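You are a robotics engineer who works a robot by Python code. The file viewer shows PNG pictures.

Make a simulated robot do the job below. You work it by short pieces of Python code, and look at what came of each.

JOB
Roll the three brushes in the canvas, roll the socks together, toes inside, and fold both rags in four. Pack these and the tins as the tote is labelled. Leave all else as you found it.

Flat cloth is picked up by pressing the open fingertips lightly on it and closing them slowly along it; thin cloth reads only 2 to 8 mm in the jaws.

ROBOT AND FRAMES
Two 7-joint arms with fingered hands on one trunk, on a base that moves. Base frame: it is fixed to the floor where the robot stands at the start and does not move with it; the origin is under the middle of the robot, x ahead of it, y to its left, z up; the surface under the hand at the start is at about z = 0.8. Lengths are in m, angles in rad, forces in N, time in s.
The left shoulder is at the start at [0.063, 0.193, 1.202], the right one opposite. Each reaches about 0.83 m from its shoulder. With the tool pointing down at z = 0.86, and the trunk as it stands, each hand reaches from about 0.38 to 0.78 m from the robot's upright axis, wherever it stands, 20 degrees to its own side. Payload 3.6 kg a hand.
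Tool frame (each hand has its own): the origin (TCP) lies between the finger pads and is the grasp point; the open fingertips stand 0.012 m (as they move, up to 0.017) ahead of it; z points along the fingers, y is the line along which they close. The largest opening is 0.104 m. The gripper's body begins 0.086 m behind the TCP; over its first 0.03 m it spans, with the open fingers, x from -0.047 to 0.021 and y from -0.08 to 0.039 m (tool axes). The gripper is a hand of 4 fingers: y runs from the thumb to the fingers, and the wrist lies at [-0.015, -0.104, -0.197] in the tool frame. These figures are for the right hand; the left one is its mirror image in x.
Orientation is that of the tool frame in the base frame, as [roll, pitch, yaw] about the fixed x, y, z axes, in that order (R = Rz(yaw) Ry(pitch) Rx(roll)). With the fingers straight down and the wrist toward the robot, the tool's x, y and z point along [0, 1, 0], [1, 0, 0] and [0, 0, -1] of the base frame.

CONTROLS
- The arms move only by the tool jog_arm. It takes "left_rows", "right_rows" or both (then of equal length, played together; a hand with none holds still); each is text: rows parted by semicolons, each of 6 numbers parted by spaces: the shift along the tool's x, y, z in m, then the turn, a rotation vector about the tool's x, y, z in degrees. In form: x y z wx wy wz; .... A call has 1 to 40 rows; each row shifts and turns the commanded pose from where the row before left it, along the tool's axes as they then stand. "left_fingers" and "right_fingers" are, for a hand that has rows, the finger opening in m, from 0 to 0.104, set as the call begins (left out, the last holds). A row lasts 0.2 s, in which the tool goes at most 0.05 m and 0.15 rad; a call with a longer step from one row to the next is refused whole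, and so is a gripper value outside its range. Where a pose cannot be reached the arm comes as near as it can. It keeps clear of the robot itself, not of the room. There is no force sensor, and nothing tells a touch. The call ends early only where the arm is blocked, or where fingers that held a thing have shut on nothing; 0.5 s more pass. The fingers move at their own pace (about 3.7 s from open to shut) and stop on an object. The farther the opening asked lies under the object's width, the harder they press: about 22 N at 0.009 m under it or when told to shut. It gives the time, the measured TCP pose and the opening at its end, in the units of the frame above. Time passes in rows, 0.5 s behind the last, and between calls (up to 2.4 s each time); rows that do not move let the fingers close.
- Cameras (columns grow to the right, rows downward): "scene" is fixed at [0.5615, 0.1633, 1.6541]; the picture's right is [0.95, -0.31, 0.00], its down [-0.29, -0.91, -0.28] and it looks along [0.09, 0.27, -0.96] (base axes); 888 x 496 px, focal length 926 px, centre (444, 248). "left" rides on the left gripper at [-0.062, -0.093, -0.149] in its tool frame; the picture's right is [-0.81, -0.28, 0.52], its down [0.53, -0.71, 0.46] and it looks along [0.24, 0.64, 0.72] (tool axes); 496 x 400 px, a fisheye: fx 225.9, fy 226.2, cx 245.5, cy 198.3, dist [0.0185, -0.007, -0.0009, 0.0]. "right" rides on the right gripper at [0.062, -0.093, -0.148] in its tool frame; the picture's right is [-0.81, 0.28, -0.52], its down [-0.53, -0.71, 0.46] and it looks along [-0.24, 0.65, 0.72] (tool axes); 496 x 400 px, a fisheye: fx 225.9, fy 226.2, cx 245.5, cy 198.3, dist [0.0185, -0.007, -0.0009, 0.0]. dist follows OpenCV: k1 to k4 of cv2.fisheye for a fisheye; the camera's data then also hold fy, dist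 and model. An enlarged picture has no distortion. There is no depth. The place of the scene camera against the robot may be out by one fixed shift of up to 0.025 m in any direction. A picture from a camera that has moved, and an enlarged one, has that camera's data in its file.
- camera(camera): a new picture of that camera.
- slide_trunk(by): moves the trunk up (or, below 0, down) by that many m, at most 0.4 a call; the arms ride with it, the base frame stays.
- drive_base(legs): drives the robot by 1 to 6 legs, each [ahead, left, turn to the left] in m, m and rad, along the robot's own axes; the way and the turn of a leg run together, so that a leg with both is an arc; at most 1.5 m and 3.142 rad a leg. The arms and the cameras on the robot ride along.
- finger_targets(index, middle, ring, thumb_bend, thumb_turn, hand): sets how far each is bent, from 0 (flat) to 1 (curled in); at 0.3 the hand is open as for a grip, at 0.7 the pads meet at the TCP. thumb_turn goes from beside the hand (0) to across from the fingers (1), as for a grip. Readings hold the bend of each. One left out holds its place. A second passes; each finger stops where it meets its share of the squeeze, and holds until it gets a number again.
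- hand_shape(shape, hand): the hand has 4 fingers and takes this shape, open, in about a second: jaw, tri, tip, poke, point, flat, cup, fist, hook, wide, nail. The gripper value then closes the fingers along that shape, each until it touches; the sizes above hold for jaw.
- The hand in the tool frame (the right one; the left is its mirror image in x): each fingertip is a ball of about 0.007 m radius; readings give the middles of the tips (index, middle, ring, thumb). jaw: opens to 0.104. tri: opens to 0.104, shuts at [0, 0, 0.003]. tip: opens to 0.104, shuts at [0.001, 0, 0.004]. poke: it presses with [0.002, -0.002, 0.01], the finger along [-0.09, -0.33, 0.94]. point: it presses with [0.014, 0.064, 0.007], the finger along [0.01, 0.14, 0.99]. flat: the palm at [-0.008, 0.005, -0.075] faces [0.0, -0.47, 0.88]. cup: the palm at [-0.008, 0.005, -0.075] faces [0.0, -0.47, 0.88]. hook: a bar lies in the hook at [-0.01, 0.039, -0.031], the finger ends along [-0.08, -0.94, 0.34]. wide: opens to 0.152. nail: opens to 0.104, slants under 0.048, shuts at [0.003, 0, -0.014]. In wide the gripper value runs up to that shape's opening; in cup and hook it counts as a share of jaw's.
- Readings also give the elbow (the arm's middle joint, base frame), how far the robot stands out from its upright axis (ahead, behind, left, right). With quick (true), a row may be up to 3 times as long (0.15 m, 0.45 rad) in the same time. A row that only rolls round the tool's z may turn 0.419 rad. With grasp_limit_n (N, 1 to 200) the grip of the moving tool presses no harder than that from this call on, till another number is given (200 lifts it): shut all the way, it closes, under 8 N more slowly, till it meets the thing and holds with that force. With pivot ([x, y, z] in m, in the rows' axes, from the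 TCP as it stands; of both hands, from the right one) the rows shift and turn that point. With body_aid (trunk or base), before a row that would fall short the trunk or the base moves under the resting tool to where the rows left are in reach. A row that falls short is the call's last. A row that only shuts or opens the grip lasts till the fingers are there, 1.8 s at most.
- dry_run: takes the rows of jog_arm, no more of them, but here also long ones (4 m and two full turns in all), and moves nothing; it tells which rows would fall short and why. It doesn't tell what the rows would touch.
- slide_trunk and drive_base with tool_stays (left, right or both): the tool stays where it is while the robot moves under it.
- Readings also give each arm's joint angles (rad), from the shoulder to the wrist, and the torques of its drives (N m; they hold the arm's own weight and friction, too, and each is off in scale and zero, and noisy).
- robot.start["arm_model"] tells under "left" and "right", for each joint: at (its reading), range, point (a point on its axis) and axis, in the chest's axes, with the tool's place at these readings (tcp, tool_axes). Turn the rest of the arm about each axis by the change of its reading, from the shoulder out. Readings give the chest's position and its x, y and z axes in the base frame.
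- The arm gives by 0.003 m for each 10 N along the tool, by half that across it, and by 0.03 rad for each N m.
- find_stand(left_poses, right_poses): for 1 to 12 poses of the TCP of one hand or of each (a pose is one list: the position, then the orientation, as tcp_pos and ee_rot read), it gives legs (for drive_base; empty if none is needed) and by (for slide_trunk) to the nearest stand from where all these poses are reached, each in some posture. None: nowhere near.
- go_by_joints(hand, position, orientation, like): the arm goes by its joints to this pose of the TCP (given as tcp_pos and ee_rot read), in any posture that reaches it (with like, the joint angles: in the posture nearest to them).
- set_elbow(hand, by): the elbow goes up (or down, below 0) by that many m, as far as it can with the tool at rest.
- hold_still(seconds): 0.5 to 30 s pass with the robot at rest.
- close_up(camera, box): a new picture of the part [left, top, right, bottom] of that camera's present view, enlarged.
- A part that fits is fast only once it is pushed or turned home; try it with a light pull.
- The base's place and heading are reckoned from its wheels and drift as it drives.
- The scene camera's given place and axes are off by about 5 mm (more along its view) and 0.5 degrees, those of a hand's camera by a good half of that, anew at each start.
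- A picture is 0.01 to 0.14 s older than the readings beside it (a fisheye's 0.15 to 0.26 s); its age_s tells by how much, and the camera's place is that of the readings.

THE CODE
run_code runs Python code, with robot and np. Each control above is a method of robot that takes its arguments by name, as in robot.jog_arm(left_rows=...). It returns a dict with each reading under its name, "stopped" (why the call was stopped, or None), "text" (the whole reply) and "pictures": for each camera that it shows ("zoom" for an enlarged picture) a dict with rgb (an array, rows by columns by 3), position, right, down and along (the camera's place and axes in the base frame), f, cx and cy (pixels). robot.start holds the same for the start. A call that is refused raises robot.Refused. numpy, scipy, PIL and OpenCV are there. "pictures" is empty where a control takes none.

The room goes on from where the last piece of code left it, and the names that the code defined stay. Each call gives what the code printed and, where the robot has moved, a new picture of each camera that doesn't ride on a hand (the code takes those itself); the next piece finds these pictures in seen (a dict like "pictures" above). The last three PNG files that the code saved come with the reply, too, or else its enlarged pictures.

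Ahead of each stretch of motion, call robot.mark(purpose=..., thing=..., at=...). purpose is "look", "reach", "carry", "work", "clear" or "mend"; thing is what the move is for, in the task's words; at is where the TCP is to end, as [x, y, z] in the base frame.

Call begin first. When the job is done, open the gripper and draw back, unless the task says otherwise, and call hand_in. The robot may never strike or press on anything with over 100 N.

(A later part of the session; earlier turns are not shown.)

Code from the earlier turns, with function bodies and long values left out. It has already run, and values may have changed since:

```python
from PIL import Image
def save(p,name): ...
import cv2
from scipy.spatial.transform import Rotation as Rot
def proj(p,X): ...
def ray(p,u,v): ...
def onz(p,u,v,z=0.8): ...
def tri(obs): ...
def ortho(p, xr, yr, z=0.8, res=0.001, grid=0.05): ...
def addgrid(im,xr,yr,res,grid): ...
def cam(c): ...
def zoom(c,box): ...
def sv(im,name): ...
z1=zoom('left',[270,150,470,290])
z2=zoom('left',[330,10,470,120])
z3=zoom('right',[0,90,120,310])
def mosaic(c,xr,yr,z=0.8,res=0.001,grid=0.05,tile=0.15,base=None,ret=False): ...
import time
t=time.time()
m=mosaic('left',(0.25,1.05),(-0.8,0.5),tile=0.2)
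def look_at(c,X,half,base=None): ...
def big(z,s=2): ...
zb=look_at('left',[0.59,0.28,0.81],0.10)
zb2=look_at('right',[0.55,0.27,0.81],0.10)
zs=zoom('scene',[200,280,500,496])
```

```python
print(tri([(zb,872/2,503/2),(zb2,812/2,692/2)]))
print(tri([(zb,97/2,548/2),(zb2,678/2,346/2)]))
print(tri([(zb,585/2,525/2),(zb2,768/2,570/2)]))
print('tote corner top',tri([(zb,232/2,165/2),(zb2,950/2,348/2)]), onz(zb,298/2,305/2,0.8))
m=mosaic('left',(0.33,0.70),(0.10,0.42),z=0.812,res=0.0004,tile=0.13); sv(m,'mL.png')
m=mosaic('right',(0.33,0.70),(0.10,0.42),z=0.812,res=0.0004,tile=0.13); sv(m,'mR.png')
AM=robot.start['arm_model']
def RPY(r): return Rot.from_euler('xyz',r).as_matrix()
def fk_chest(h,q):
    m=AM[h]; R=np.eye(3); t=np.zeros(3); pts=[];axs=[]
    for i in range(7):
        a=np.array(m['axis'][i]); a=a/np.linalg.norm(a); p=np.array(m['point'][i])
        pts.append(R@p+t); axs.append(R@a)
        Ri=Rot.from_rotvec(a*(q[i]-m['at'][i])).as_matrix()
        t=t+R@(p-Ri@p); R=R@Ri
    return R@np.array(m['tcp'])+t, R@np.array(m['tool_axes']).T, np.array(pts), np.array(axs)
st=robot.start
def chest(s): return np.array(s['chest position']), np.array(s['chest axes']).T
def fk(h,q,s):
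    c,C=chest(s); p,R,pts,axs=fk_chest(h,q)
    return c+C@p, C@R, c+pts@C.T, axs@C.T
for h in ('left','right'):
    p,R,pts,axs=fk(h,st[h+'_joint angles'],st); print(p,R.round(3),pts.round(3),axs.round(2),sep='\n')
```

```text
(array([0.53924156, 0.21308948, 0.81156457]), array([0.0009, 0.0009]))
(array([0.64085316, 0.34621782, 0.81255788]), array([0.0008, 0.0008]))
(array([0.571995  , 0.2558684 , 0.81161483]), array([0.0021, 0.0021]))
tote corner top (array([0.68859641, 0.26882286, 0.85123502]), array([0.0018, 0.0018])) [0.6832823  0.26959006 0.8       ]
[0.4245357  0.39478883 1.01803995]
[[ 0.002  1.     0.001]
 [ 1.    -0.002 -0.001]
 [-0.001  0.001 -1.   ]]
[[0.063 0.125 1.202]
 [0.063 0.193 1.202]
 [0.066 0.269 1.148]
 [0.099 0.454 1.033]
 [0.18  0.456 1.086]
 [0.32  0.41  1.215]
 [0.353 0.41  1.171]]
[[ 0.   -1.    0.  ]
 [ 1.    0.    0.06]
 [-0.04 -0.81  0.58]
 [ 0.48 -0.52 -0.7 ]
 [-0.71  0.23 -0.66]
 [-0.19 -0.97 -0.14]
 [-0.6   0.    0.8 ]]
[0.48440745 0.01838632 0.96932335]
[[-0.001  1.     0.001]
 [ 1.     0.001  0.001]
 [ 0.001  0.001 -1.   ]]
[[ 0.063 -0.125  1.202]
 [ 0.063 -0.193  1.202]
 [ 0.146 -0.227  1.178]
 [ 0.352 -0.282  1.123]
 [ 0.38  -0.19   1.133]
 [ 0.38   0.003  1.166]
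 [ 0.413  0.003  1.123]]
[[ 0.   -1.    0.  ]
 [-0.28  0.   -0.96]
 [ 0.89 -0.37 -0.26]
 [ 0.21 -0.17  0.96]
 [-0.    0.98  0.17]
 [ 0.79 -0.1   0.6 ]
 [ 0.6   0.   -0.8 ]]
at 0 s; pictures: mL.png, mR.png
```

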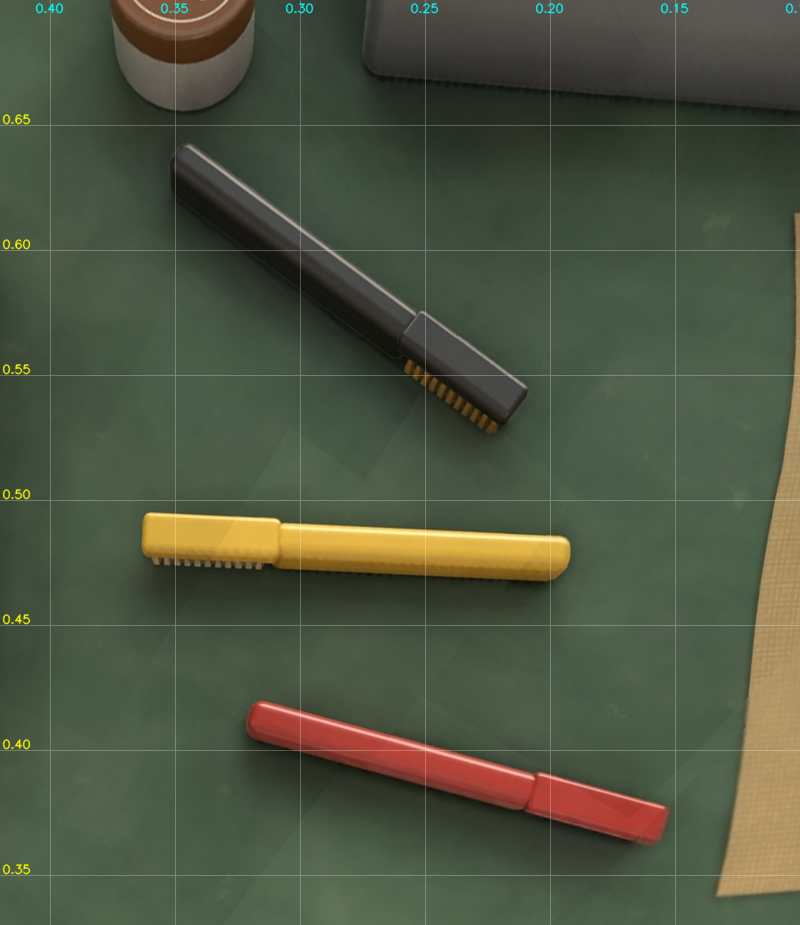

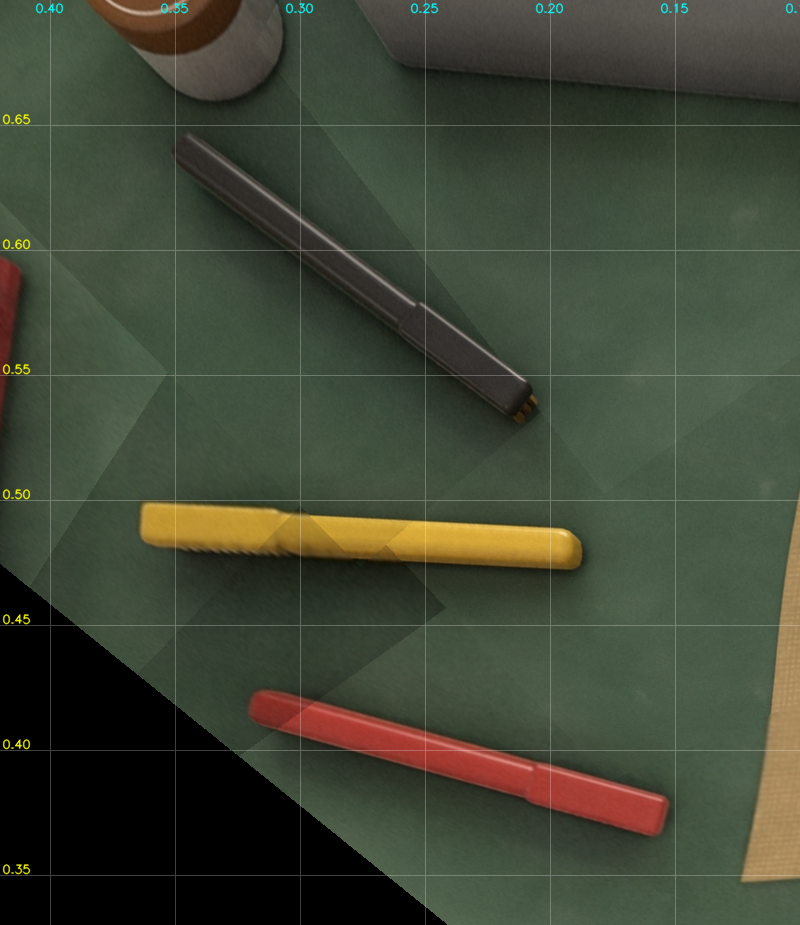

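```python
from scipy.spatial.transform import Slerp
R0m=np.array([[0,1,0],[1,0,0],[0,0,-1.]])
def ori(yaw=0,pitch=0,lean=0):
    # yaw: deg to the left; pitch>0: fingers point ahead; lean>0: fingers point to the left (before yaw)
    return Rot.from_euler('z',yaw,degrees=True).as_matrix()@Rot.from_euler('y',-pitch,degrees=True).as_matrix()@Rot.from_euler('x',lean,degrees=True).as_matrix()@R0m
st=robot.start
CMD={h:(np.array(st[h+'_tcp_pos']),RPY(st[h+'_ee_rot'])) for h in ('left','right')}
def meas(h): return np.array(st[h+'_tcp_pos']),RPY(st[h+'_ee_rot'])
def resync(h=None):
    for k in ([h] if h else ('left','right')): CMD[k]=meas(k)
def W(p,R=None,v=0.04,b=0.03,w=0.12): return dict(p=np.array(p,float),R=R,v=v,b=b,w=w)
def dense(h,wps,N=60,start=None):
    p0,Ra=start or CMD[h]
    Ps=[p0]+[w['p'] for w in wps]; Rs=[Ra]
    for w in wps: Rs.append(Rs[-1] if w['R'] is None else w['R'])
    n=len(wps); s=np.linspace(0,n,n*N+1)
    P=np.stack([np.interp(s,np.arange(n+1),[p[i] for p in Ps]) for i in range(3)],-1)
    for i in range(1,n):
        b=wps[i-1]['b']
        if b<=0: continue
        la=np.linalg.norm(Ps[i]-Ps[i-1]); lb=np.linalg.norm(Ps[i+1]-Ps[i])
        if la<1e-5 or lb<1e-5: continue
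        fa=min(0.5,b/la); fb=min(0.5,b/lb)
        A=Ps[i]+(Ps[i-1]-Ps[i])*fa; B=Ps[i]+(Ps[i+1]-Ps[i])*fb
        m=(s>=i-fa)&(s<=i+fb); t=np.where(s[m]<i,0.5*(s[m]-(i-fa))/fa,0.5+0.5*(s[m]-i)/fb)[:,None]
        P[m]=(1-t)**2*A+2*t*(1-t)*Ps[i]+t**2*B
    sl=Slerp(np.arange(n+1),Rot.from_matrix(np.array(Rs))); Rr=sl(s)
    seg=np.minimum((s[:-1]+1e-9).astype(int),n-1)
    v=np.array([w['v'] for w in wps])[seg]; ww=np.array([w['w'] for w in wps])[seg]
    c=np.maximum(np.linalg.norm(np.diff(P,axis=0),axis=1)/v,(Rr[:-1].inv()*Rr[1:]).magnitude()/ww)
    return s,P,sl,c
def plan(left=None,right=None,ease=True,minrows=0):
    D={h:dense(h,w) for h,w in (('left',left),('right',right)) if w}
    same=len(set(len(d[0]) for d in D.values()))==1
    if same:
        c=np.max([d[3] for d in D.values()],0); Cs={h:np.r_[0,np.cumsum(c+1e-9)] for h in D}
    else: Cs={h:np.r_[0,np.cumsum(D[h][3]+1e-9)] for h in D}
    T=max(C[-1] for C in Cs.values())
    n=max(1,int(np.ceil(T+(1.0 if ease and T>1.5 else 0))),minrows)
    wt=np.ones(n)
    if ease and n>2: wt[0]=wt[-1]=0.5
    u=np.cumsum(wt)/wt.sum(); out={}
    for h,(s,P,sl,c) in D.items():
        si=np.clip(np.interp(u*Cs[h][-1],Cs[h],s),0,s[-1])
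        Pi=np.stack([np.interp(si,s,P[:,i]) for i in range(3)],-1); Ri=sl(si).as_matrix()
        out[h]=list(zip(Pi,Ri))
    return out
def torows(start,poses):
    p,R=start; rows=[]
    for q,Q in poses:
        d=R.T@(q-p); w=np.degrees(Rot.from_matrix(R.T@Q).as_rotvec())
        rows.append(' '.join('%.5f'%x for x in d)+' '+' '.join('%.3f'%x for x in w)); p,R=q,Q
    return '; '.join(rows)
def status(r=None):
    r=r or st
    for h in ('left','right'):
        p,R=meas(h); e=p-CMD[h][0]; a=np.degrees(Rot.from_matrix(CMD[h][1].T@R).magnitude())
        print(f"{h}: p={p.round(4)} err={(e*1000).round(1)}mm {a:.1f}deg open={r[h+'_opening']} q={np.round(r[h+'_joint angles'],2)}")
    print('t',r['clock'],'stopped',r['stopped'],'chest',r['chest position'],'base',r['robot x, y, heading'])
def play(pl,lf=None,rf=None,quiet=False,**kw):
    global st
    n=len(next(iter(pl.values())))
    for i in range(0,n,40):
        a={}
        for h,f in (('left',lf),('right',rf)):
            if h in pl:
                a[h+'_rows']=torows(CMD[h],pl[h][i:i+40])
                if f is not None and i==0: a[h+'_fingers']=float(f)
        r=robot.jog_arm(**a,**kw); st=r
        for h in pl: CMD[h]=pl[h][i:i+40][-1]
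        if r['stopped']:
            print('STOPPED',r['stopped']); status(); resync(); raise RuntimeError('stopped')
    if not quiet: status()
    return r
def go(left=None,right=None,lf=None,rf=None,quiet=False,minrows=0,ease=True,**kw):
    return play(plan(left,right,ease,minrows),lf,rf,quiet,**kw)
def dry(left=None,right=None):
    a={}
    for h,w in (('left',left),('right',right)):
        if w:
            Rl=CMD[h][1]; ps=[]
            for x in w:
                Rl=Rl if x['R'] is None else x['R']; ps.append((x['p'],Rl))
            a[h+'_rows']=torows(CMD[h],ps)
    r=robot.dry_run(**a); print(r['text']); return r
r=dry(left=[W([0.36,0.075,0.9],ori(-6)),W([0.355,0.075,0.815],ori(-6))],right=[W([0.35,-0.08,0.9],ori(-6)),W([0.34,-0.08,0.815],ori(-6))])
print(r.keys())
r=dry(right=[W([0.42,-0.0,0.9],ori(-6,30)),W([0.42,-0.0,0.82],ori(-6,30)),W([0.44,-0.0,0.83],ori(-6,0)),W([0.45,-0.0,0.83],ori(-6,-30)),W([0.46,-0.0,0.83],ori(-6,-50)),W([0.46,-0.0,0.83],ori(-6,-70)),W([0.46,-0.0,0.83],ori(-6,-90))])
r=dry(left=[W([0.3925,0.237,0.9],ori(-14.5)),W([0.3925,0.237,0.815],ori(-14.5))])
```

```text
left hand would fall short: row 1, 2 (row 1: joint 4 at its end (1 is at the shoulder); short by 0.18 m and 0.07 rad; another posture of the arm reaches the last pose; with body_aid the robot looks for a place from which the rows are in reach)
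right hand would fall short: row 1 (row 1: joint 4 at its end (1 is at the shoulder); short by 0.008 m and 0.0 rad; another posture of the arm reaches the last pose; with body_aid the robot looks for a place from which the rows are in reach)
left fingertips at the last pose, as now bent (base frame): [[0.412, 0.063, 0.812], [0.415, 0.08, 0.811], [0.417, 0.097, 0.815], [0.296, 0.081, 0.813]]
right fingertips at the last pose, as now bent (base frame): [[0.398, -0.08, 0.812], [0.398, -0.097, 0.811], [0.396, -0.114, 0.815], [0.281, -0.074, 0.813]]
dict_keys(['stopped', 'text', 'left hand would fall short', 'right hand would fall short', 'left fingertips at the last pose, as now bent (base frame)', 'right fingertips at the last pose, as now bent (base frame)', 'pictures'])
right hand would fall short: row 7 (row 7: the arm is stretched; short by 0.002 m and 0.349 rad; the last pose is in reach with the trunk moved by -0.15 m; with body_aid the robot looks for a place from which the rows are in reach)
right fingertips at the last pose, as now bent (base frame): [[0.458, 0.006, 0.772], [0.455, -0.01, 0.771], [0.457, -0.028, 0.771], [0.458, 0.0, 0.889]]
every row is in reach
left fingertips at the last pose, as now bent (base frame): [[0.447, 0.217, 0.812], [0.452, 0.233, 0.811], [0.458, 0.249, 0.815], [0.335, 0.252, 0.813]]
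at 0 s; pictures: scene
```

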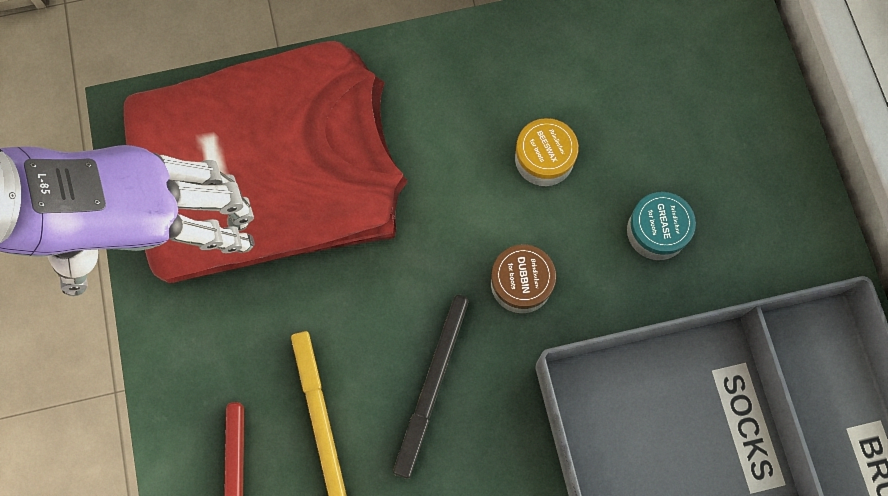

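```python
from scipy.optimize import least_squares
def ik(h,p,R,q0,s=None,reg=0.002):
    s=s or st; rg=np.array(AM[h]['range']); q0=np.clip(np.array(q0,float),rg[:,0]+0.011,rg[:,1]-0.011)
    def f(q):
        a,A,_,_=fk(h,q,s)
        return np.r_[a-p,0.2*Rot.from_matrix(A@R.T).as_rotvec(),reg*(q-q0)]
    r=least_squares(f,q0,bounds=(rg[:,0]+0.01,rg[:,1]-0.01))
    e=f(r.x); return r.x,np.linalg.norm(e[:3]),np.linalg.norm(e[3:6])/0.2
def follow(h,poses,q0=None,s=None,show=True):
    q=np.array(q0 if q0 is not None else st[h+'_joint angles'])
    for p,R in poses:
        q,e,a=ik(h,np.array(p),R,q,s)
        if show: print(np.round(p,3),q.round(2),'err %.3f %.2f'%(e,a),'elbow',fk(h,q,s or st)[2][3].round(2))
    return q
for dx in (0,0.1):
    print('dx',dx)
    follow('left',[([0.39+dx,0.24,0.82],ori(-14)),([0.42+dx,0.0,0.82],ori(-6)),([0.355+dx,0.08,0.815],ori(-6)),([0.42+dx,0.07,0.82],ori(-6,30)),([0.44+dx,0.07,0.82],ori(-6,0)),([0.45+dx,0.07,0.82],ori(-6,-30)),([0.45+dx,0.07,0.82],ori(-6,-60))])
    follow('right',[([0.34+dx,-0.09,0.815],ori(-6)),([0.42+dx,-0.09,0.82],ori(-6,30)),([0.44+dx,-0.09,0.82],ori(-6,0)),([0.45+dx,-0.09,0.82],ori(-6,-30)),([0.45+dx,-0.09,0.82],ori(-6,-60))])
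r=dry(left=[W([0.3925,0.237,0.9],ori(-14.5)),W([0.3925,0.237,0.815],ori(-14.5)),W([0.3925,0.237,0.87]),W([0.42,0.0,0.87],ori(-6)),W([0.42,0.0,0.82]),W([0.42,0.05,0.87]),W([0.355,0.08,0.815])],
      right=[W([0.46,-0.25,0.98],ori(-6))]*7)
```

```text
dx 0
[0.39 0.24 0.82] [ 0.19  0.61  0.01  2.27  0.53 -1.26  0.15] err 0.000 0.00 elbow [0.03 0.37 0.95]
[0.42 0.   0.82] [ 0.49 -0.01 -0.59  2.07 -0.27 -1.54  0.42] err 0.000 0.00 elbow [0.1  0.17 0.89]
[0.355 0.08  0.815] [ 0.24  0.21 -0.48  2.36 -0.17 -1.5   0.4 ] err 0.000 0.00 elbow [0.03 0.24 0.9 ]
[0.42 0.07 0.82] [ 0.09  0.21 -0.47  2.19 -0.55 -0.74  0.61] err 0.000 0.00 elbow [-0.02  0.25  0.9 ]
[0.44 0.07 0.82] [ 0.49  0.11 -0.42  2.12 -0.09 -1.51  0.32] err 0.000 0.00 elbow [0.1  0.21 0.89]
[0.45 0.07 0.82] [ 0.84 -0.02 -0.32  1.69  0.09 -1.97  0.25] err 0.000 0.00 elbow [0.21 0.18 0.93]
[0.45 0.07 0.82] [ 1.3   0.11 -0.75  0.99  0.79 -2.    0.48] err 0.000 0.00 elbow [0.31 0.21 1.01]
[ 0.34  -0.09   0.815] [ 1.34  0.74 -1.74  2.39  0.15 -1.69  1.79] err 0.000 0.00 elbow [ 0.25 -0.38  1.04]
[ 0.42 -0.09  0.82] [ 1.32  0.65 -1.92  2.18 -0.46 -1.73  1.89] err 0.000 0.00 elbow [ 0.26 -0.36  1.03]
[ 0.44 -0.09  0.82] [ 1.49  0.71 -1.65  2.13  0.35 -1.47  1.66] err 0.000 0.00 elbow [ 0.28 -0.37  1.07]
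[ 0.45 -0.09  0.82] [ 1.53  0.62 -1.44  1.73  1.04 -1.44  1.22] err 0.000 0.00 elbow [ 0.3  -0.35  1.08]
[ 0.45 -0.09  0.82] [ 1.52  0.36 -1.32  1.08  1.42 -1.69  0.79] err 0.000 0.00 elbow [ 0.33 -0.28  1.07]
dx 0.1
[0.49 0.24 0.82] [ 0.56  0.55 -0.14  1.94  0.55 -1.28  0.08] err 0.000 0.00 elbow [0.12 0.35 0.94]
[0.52 0.   0.82] [ 0.79  0.   -0.55  1.73 -0.1  -1.45  0.46] err 0.000 0.00 elbow [0.19 0.18 0.92]
[0.455 0.08  0.815] [ 0.56  0.21 -0.46  2.07 -0.01 -1.48  0.41] err 0.000 0.00 elbow [0.12 0.24 0.9 ]
[0.52 0.07 0.82] [ 0.41  0.19 -0.45  1.94 -0.38 -0.77  0.57] err 0.000 0.00 elbow [0.08 0.24 0.89]
[0.54 0.07 0.82] [ 0.78  0.1  -0.41  1.75  0.03 -1.41  0.33] err 0.000 0.00 elbow [0.19 0.21 0.92]
[0.55 0.07 0.82] [ 1.16 -0.03 -0.34  1.17  0.18 -1.74  0.23] err 0.000 0.00 elbow [0.29 0.17 0.99]
[0.55 0.07 0.82] [ 1.62 -0.16 -0.28  0.2   0.24 -1.66  0.12] err 0.020 0.11 elbow [0.36 0.13 1.11]
[ 0.44  -0.09   0.815] [ 1.43  0.71 -1.6   2.11  0.33 -1.47  1.62] err 0.000 0.00 elbow [ 0.28 -0.37  1.06]
[ 0.52 -0.09  0.82] [ 1.37  0.63 -1.74  1.93 -0.32 -1.45  1.83] err 0.000 0.00 elbow [ 0.28 -0.35  1.04]
[ 0.54 -0.09  0.82] [ 1.53  0.6  -1.54  1.76  0.48 -1.27  1.45] err 0.000 0.00 elbow [ 0.3  -0.35  1.08]
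[ 0.55 -0.09  0.82] [ 1.57  0.4  -1.33  1.21  1.07 -1.4   0.9 ] err 0.000 0.00 elbow [ 0.33 -0.29  1.08]
[ 0.55 -0.09  0.82] [ 1.67 -0.03 -1.21  0.2   1.26 -1.6   0.32] err 0.016 0.09 elbow [ 0.36 -0.16  1.11]
every row is in reach
left fingertips at the last pose, as now bent (base frame): [[0.412, 0.068, 0.812], [0.415, 0.085, 0.811], [0.417, 0.101, 0.815], [0.296, 0.086, 0.813]]
right fingertips at the last pose, as now bent (base frame): [[0.519, -0.25, 0.977], [0.518, -0.267, 0.976], [0.516, -0.284, 0.98], [0.402, -0.244, 0.978]]
at 0 s; pictures: scene
```

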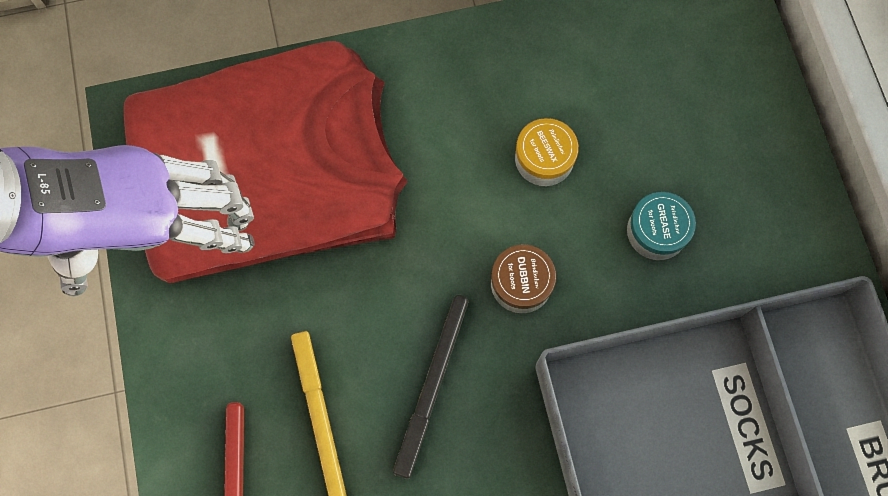

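```python
robot.mark(purpose='reach',thing='red brush',at=[0.3925,0.237,0.816])
go(left=[W([0.3925,0.237,0.90],ori(-14.5),b=0.05),W([0.3925,0.237,0.835],v=0.025)],right=[W([0.45,-0.2,0.96],ori(-6),b=0.05),W([0.44,-0.26,0.95])],lf=0.04,rf=0.05)
print(st['left_fingertips'],st['right_fingertips'],st['left_bend'],st['right_bend'])
def overlay(z,pts,s=2,col=(255,0,255)):
    im=big(z,s)
    for X in pts:
        u=proj(z,X)*s; cv2.circle(im,(int(u[0]),int(u[1])),4,col,1,cv2.LINE_AA)
    return im
def tips(h):
    p,R=meas(h); return p+np.array(st[h+'_fingertips'])@R.T
z=look_at('left',[0.3925,0.237,0.82],0.09)
sv(overlay(z,list(tips('left'))+[[0.414,0.320,0.813],[0.371,0.154,0.813],[0.3925,0.237,0.813]]),'z0.png')
sv(cv2.resize(cam('right')['rgb'],None,fx=2,fy=2),'z1.png')
```

```text
left: p=[0.3922 0.2365 0.8344] err=[-0.3 -0.5 -0.6]mm 0.2deg open=0.0409 q=[ 0.22  0.66 -0.02  2.3   0.56 -1.28  0.2 ]
right: p=[ 0.4402 -0.2608  0.9501] err=[ 0.2 -0.8  0.1]mm 0.1deg open=0.0496 q=[ 1.55  1.34 -1.29  2.35  0.78 -1.25  1.21]
t 2.5 stopped None chest [0.0445, 0.0, 1.2109] base [-0.0002, 0.001, 0.001]
[[-0.0062, 0.0266, 0.0042], [0.0117, 0.0269, 0.0032], [0.0275, 0.028, 0.0001], [0.0003, -0.0284, 0.0033]] [[0.0058, 0.0321, 0.0037], [-0.0105, 0.0319, 0.0031], [-0.0271, 0.0336, -0.0004], [-0.0004, -0.0318, 0.0027]] [0.55, 0.55, 0.54, 0.54, 1.0] [0.51, 0.51, 0.51, 0.5, 1.0]
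at 2 s; pictures: scene, z0.png, z1.png
```

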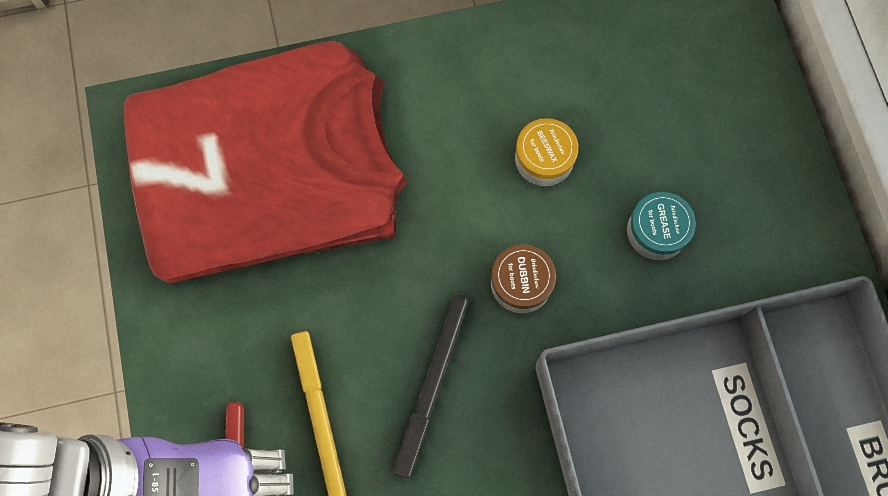

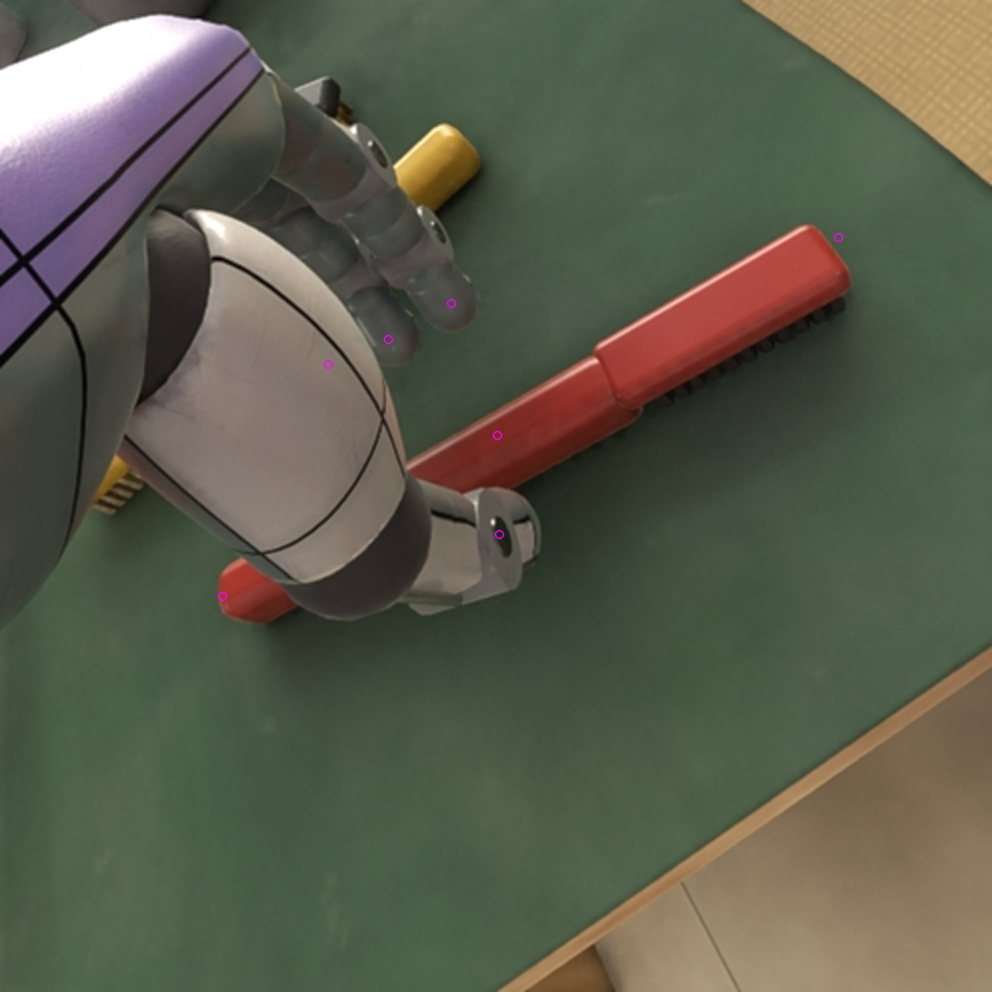

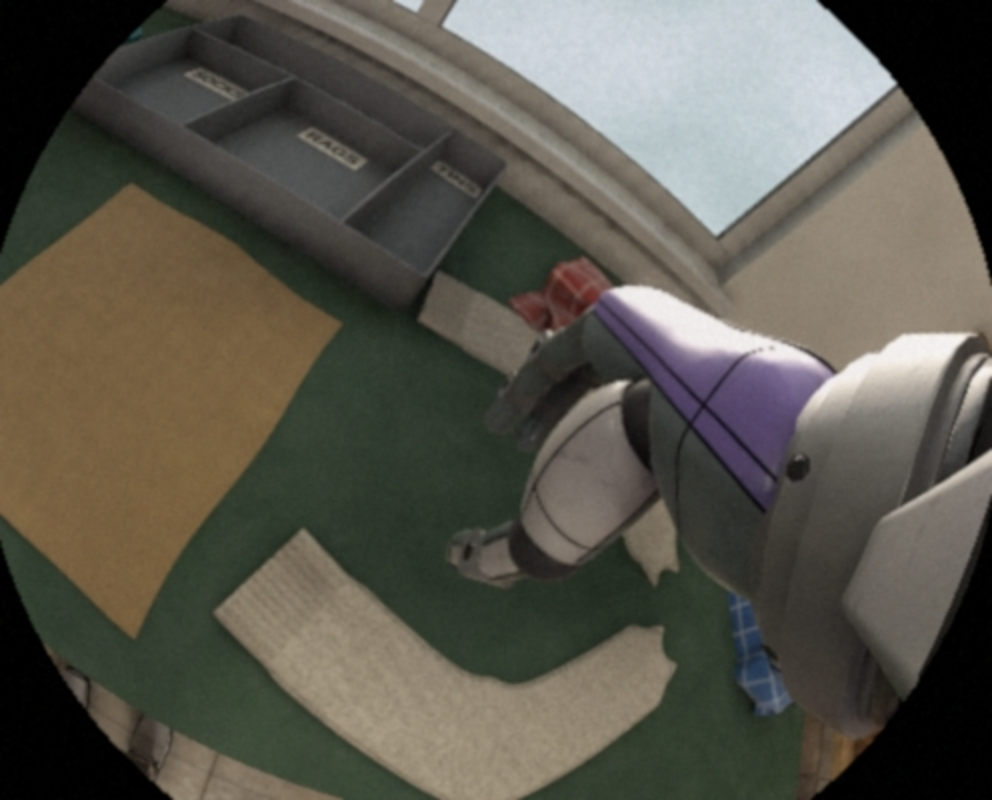

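```python
m=mosaic('right',(0.28,0.70),(-0.30,0.18),z=0.80,res=0.0005,tile=0.16); sv(m,'mR.png')
m=mosaic('left',(0.28,0.70),(-0.20,0.28),z=0.80,res=0.0005,tile=0.16); sv(m,'mL.png')
print(onz(z,828/2,252/2,0.813),onz(z,612/2,378/2,0.813))
```

```text
[0.37011477 0.15774153 0.813     ] [0.38311117 0.20839791 0.813     ]
at 2 s; pictures: mR.png, mL.png
```

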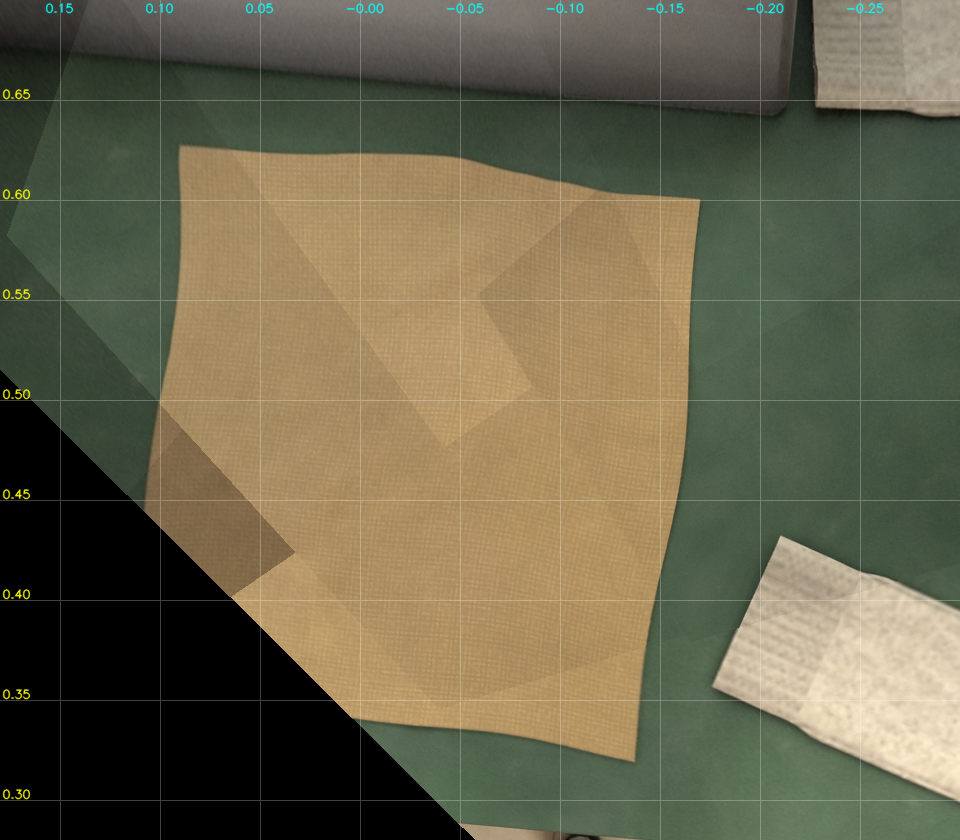

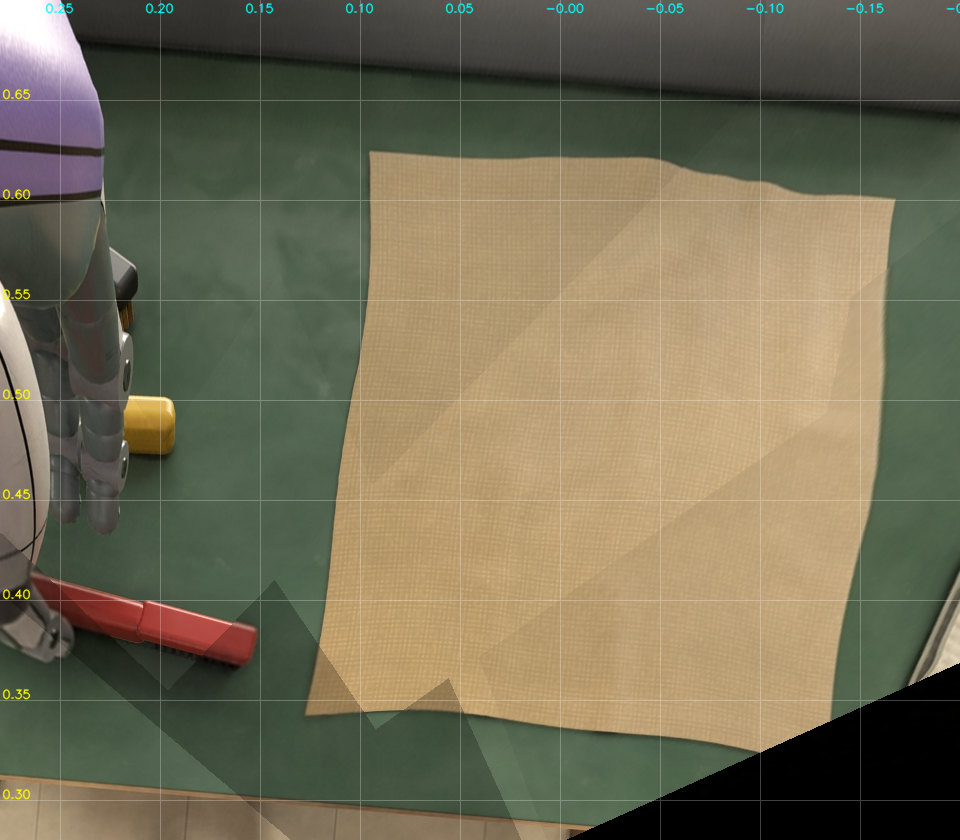

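```python
def grip(lf=None,rf=None,n=1,quiet=False,**kw):
    pl={}
    if lf is not None: pl['left']=[CMD['left']]*n
    if rf is not None: pl['right']=[CMD['right']]*n
    return play(pl,lf,rf,quiet,**kw)
go(left=[W([0.391,0.238,0.8125],v=0.012)])
print(st['left_fingertips'])
grip(lf=0.0,grasp_limit_n=12)
print(st['left_fingertips'],st['left_bend'])
print(st['text'])
z=look_at('left',[0.3925,0.237,0.81],0.07); sv(big(z),'z0.png')
```

```text
left: p=[0.3906 0.238  0.8124] err=[-0.4  0.  -0.1]mm 0.2deg open=0.0409 q=[ 0.18  0.63 -0.02  2.25  0.53 -1.22  0.16]
right: p=[ 0.44   -0.2606  0.9499] err=[ 0.  -0.6 -0.1]mm 0.1deg open=0.0496 q=[ 1.55  1.34 -1.29  2.35  0.78 -1.25  1.21]
t 3.4 stopped None chest [0.0443, 0.0, 1.211] base [-0.0002, 0.001, 0.001]
[[-0.0062, 0.0266, 0.0042], [0.0117, 0.0269, 0.0032], [0.0275, 0.028, 0.0001], [0.0003, -0.0284, 0.0033]]
left: p=[0.3907 0.238  0.8127] err=[-0.3  0.   0.2]mm 0.3deg open=0.0086 q=[ 0.18  0.63 -0.02  2.25  0.53 -1.22  0.16]
right: p=[ 0.44   -0.2606  0.95  ] err=[ 0.  -0.6  0. ]mm 0.1deg open=0.0496 q=[ 1.55  1.34 -1.29  2.35  0.78 -1.25  1.21]
t 5.9 stopped None chest [0.0443, 0.0, 1.211] base [-0.0002, 0.001, 0.001]
[[-0.0058, 0.0104, 0.0038], [0.0114, 0.0076, 0.0044], [0.0285, 0.0063, -0.001], [0.0006, -0.0147, 0.0029]] [0.68, 0.69, 0.7, 0.64, 1.0]
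clock: 5.9
left_tcp_pos: [0.3907, 0.238, 0.8127]
left_ee_rot: [3.14, -0.002, 1.314]
left_opening: 0.0086
left_shape: jaw
left_bend: [0.68, 0.69, 0.7, 0.64, 1.0]
left_fingertips: [[-0.0058, 0.0104, 0.0038], [0.0114, 0.0076, 0.0044], [0.0285, 0.0063, -0.001], [0.0006, -0.0147, 0.0029]]
left_joint angles: [0.183, 0.63, -0.023, 2.248, 0.529, -1.218, 0.159]
left_joint torques: [4.14, 5.41, 3.63, 5.67, 0.06, 0.57, 0.12]
left_elbow: [0.027, 0.376, 0.951]
right_tcp_pos: [0.44, -0.2606, 0.95]
right_ee_rot: [3.14, -0.002, 1.466]
right_opening: 0.0496
right_shape: jaw
right_bend: [0.51, 0.51, 0.51, 0.5, 1.0]
right_fingertips: [[0.0058, 0.0321, 0.0037], [-0.0105, 0.0319, 0.0031], [-0.0271, 0.0336, -0.0004], [-0.0004, -0.0318, 0.0027]]
right_joint angles: [1.548, 1.342, -1.286, 2.347, 0.782, -1.253, 1.213]
right_joint torques: [10.0, 4.21, 6.28, 0.54, -0.43, 0.79, 0.16]
right_elbow: [0.154, -0.49, 1.166]
left joints allow a turn about the tool's z of: [3.84, -2.269]
trunk travel left (down, up): [-0.434, 0.103]
robot x, y, heading: [-0.0002, 0.001, 0.001]
stands out: [0.51, 0.26, 0.45, 0.56]
chest position: [0.0443, 0.0, 1.211]
chest axes: [[0.9055, 0.0, -0.4244], [0.0, 1.0, 0.0], [0.4244, 0.0, 0.9055]]
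at 6 s; pictures: scene, z0.png
```

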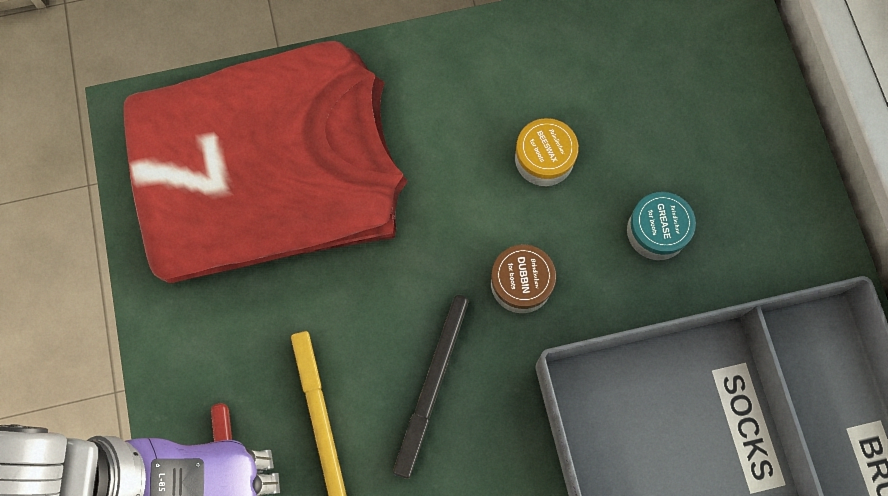

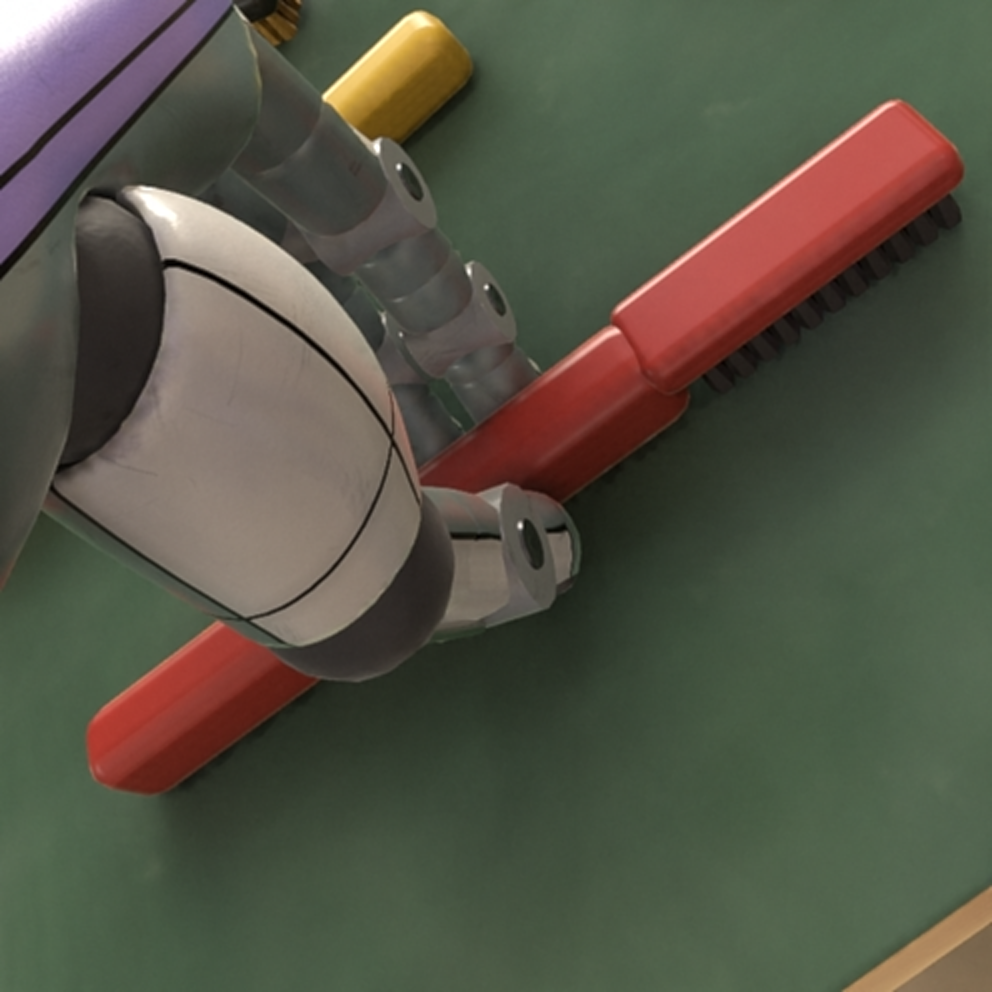

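```python
a=onz(z,928/2,132/2,0.815); b=onz(z,108/2,738/2,0.815); print(a,b,(a+b)/2,np.degrees(np.arctan2(b[0]-a[0],b[1]-a[1])),np.linalg.norm(a-b))
C0=np.array([0.336,-0.004,0]); cu=np.array([np.cos(np.radians(6)),-np.sin(np.radians(6)),0]); cw=np.array([np.sin(np.radians(6)),np.cos(np.radians(6)),0])
def CV(u,w,z): return C0+u*cu+w*cw+np.array([0,0,z])
ang=np.degrees(np.arctan2(b[0]-a[0],b[1]-a[1])); yaw=-14.5+(ang-6)
off=(a+b)/2-CMD['left'][0]; off[2]=0
T=CV(0.078,0,0.8145)-off; print(T,yaw)
robot.mark(purpose='carry',thing='red brush',at=T.tolist())
go(left=[W(CMD['left'][0]+[0,0,0.04],v=0.025),W(T+[0,0,0.04],ori(yaw)),W(T+[0,0,0.001],v=0.015)])
print(st['left_fingertips'])
z=look_at('right',T,0.12); sv(big(z),'z0.png')
z=look_at('left',T,0.1); sv(big(z),'z1.png')
```

```text
[0.37717087 0.15623775 0.815     ] [0.40137225 0.31880744 0.815     ] [0.38927156 0.2375226  0.815     ] 8.467308419289157 0.16436121841615584
[ 0.41530115 -0.01167582  0.8145    ] -12.032691580710843
left: p=[ 0.4153 -0.0112  0.8158] err=[-0.   0.5  0.3]mm 0.4deg open=0.0082 q=[ 0.67  0.22 -0.81  2.07 -0.06 -1.54  0.64]
right: p=[ 0.4399 -0.2604  0.9501] err=[-0.1 -0.4  0.1]mm 0.1deg open=0.0496 q=[ 1.55  1.34 -1.29  2.35  0.78 -1.25  1.21]
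t 8.6 stopped None chest [0.0444, 0.0, 1.2106] base [-0.0002, 0.001, 0.001]
[[-0.0062, 0.0085, 0.0045], [0.0114, 0.0076, 0.0044], [0.0285, 0.0063, -0.001], [0.0006, -0.0147, 0.0029]]
at 9 s; pictures: scene, z0.png, z1.png
```

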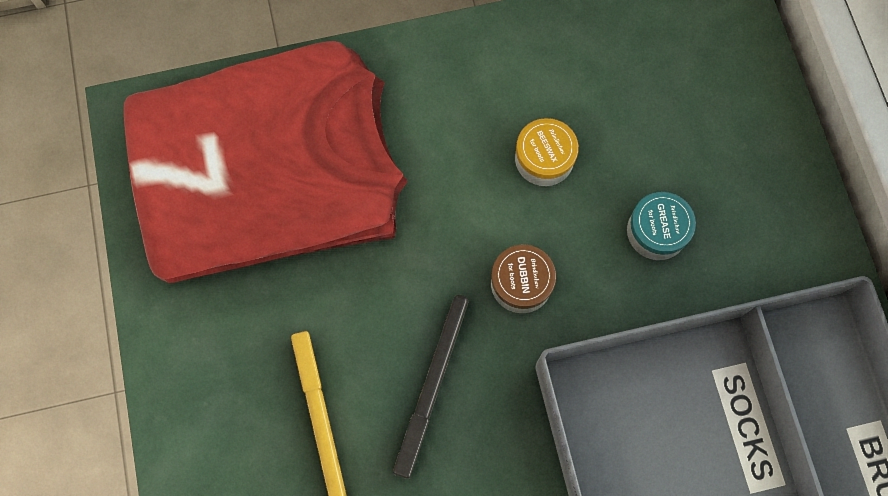

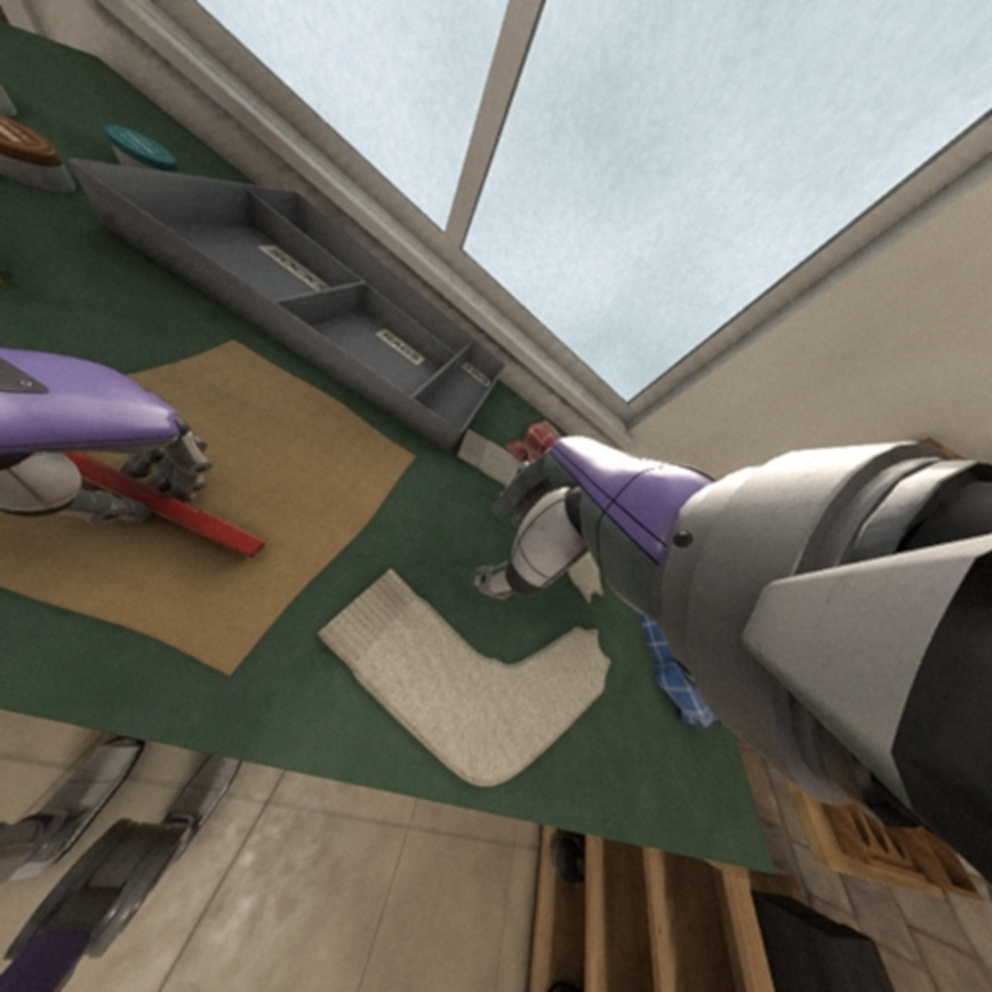

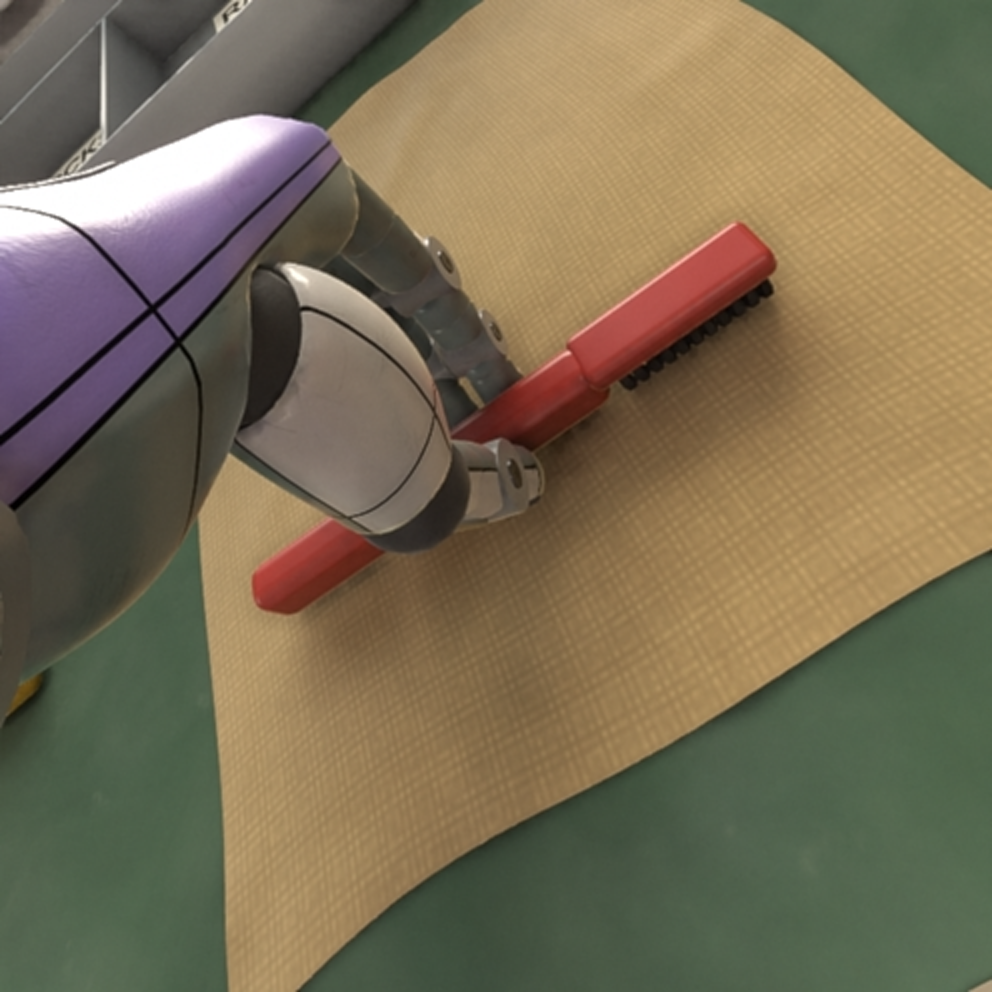

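```python
go(left=[W(CMD['left'][0]-[0,0,0.0015],v=0.01)],quiet=True)
robot.mark(purpose='clear',thing='red brush',at=(T+[0,0,0.04]).tolist())
grip(lf=0.036)
print(st['left_fingertips'])
z0=look_at('left',T,0.1)
Y=np.array([0.482,0.278,0.8135])
robot.mark(purpose='reach',thing='yellow brush',at=Y.tolist())
go(left=[W(CMD['left'][0]+[0,0,0.045],v=0.025),W(Y+[0,0,0.045],ori(-3)),W(Y,v=0.015)])
z=look_at('left',Y,0.1)
sv(big(z0),'z0.png'); sv(overlay(z,list(tips('left'))+[[0.488,0.363,0.813],[0.479,0.190,0.813]]),'z1.png')
m=mosaic('right',(0.28,0.70),(-0.30,0.18),z=0.813,res=0.0005,tile=0.16); sv(m,'mR.png')
```

```text
left: p=[ 0.4155 -0.0112  0.8145] err=[0.2 0.5 0.5]mm 0.2deg open=0.0338 q=[ 0.67  0.22 -0.82  2.06 -0.06 -1.54  0.65]
right: p=[ 0.4399 -0.2604  0.9502] err=[-0.1 -0.4  0.2]mm 0.1deg open=0.0496 q=[ 1.55  1.34 -1.29  2.35  0.78 -1.25  1.21]
t 10.8 stopped None chest [0.0445, 0.0, 1.2106] base [-0.0002, 0.001, 0.001]
[[-0.006, 0.0249, 0.004], [0.0114, 0.0258, 0.0041], [0.0278, 0.0249, -0.0003], [-0.0005, -0.0259, 0.0033]]
left: p=[0.4823 0.2784 0.8131] err=[ 0.3  0.4 -0.4]mm 0.2deg open=0.0338 q=[ 0.51  0.7  -0.18  1.95  0.51 -1.2   0.36]
right: p=[ 0.44   -0.2604  0.9502] err=[ 0.  -0.4  0.2]mm 0.1deg open=0.0496 q=[ 1.55  1.34 -1.28  2.35  0.78 -1.25  1.21]
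t 13.8 stopped None chest [0.0445, 0.0, 1.2105] base [-0.0002, 0.001, 0.001]
at 14 s; pictures: scene, z0.png, z1.png, mR.png
```

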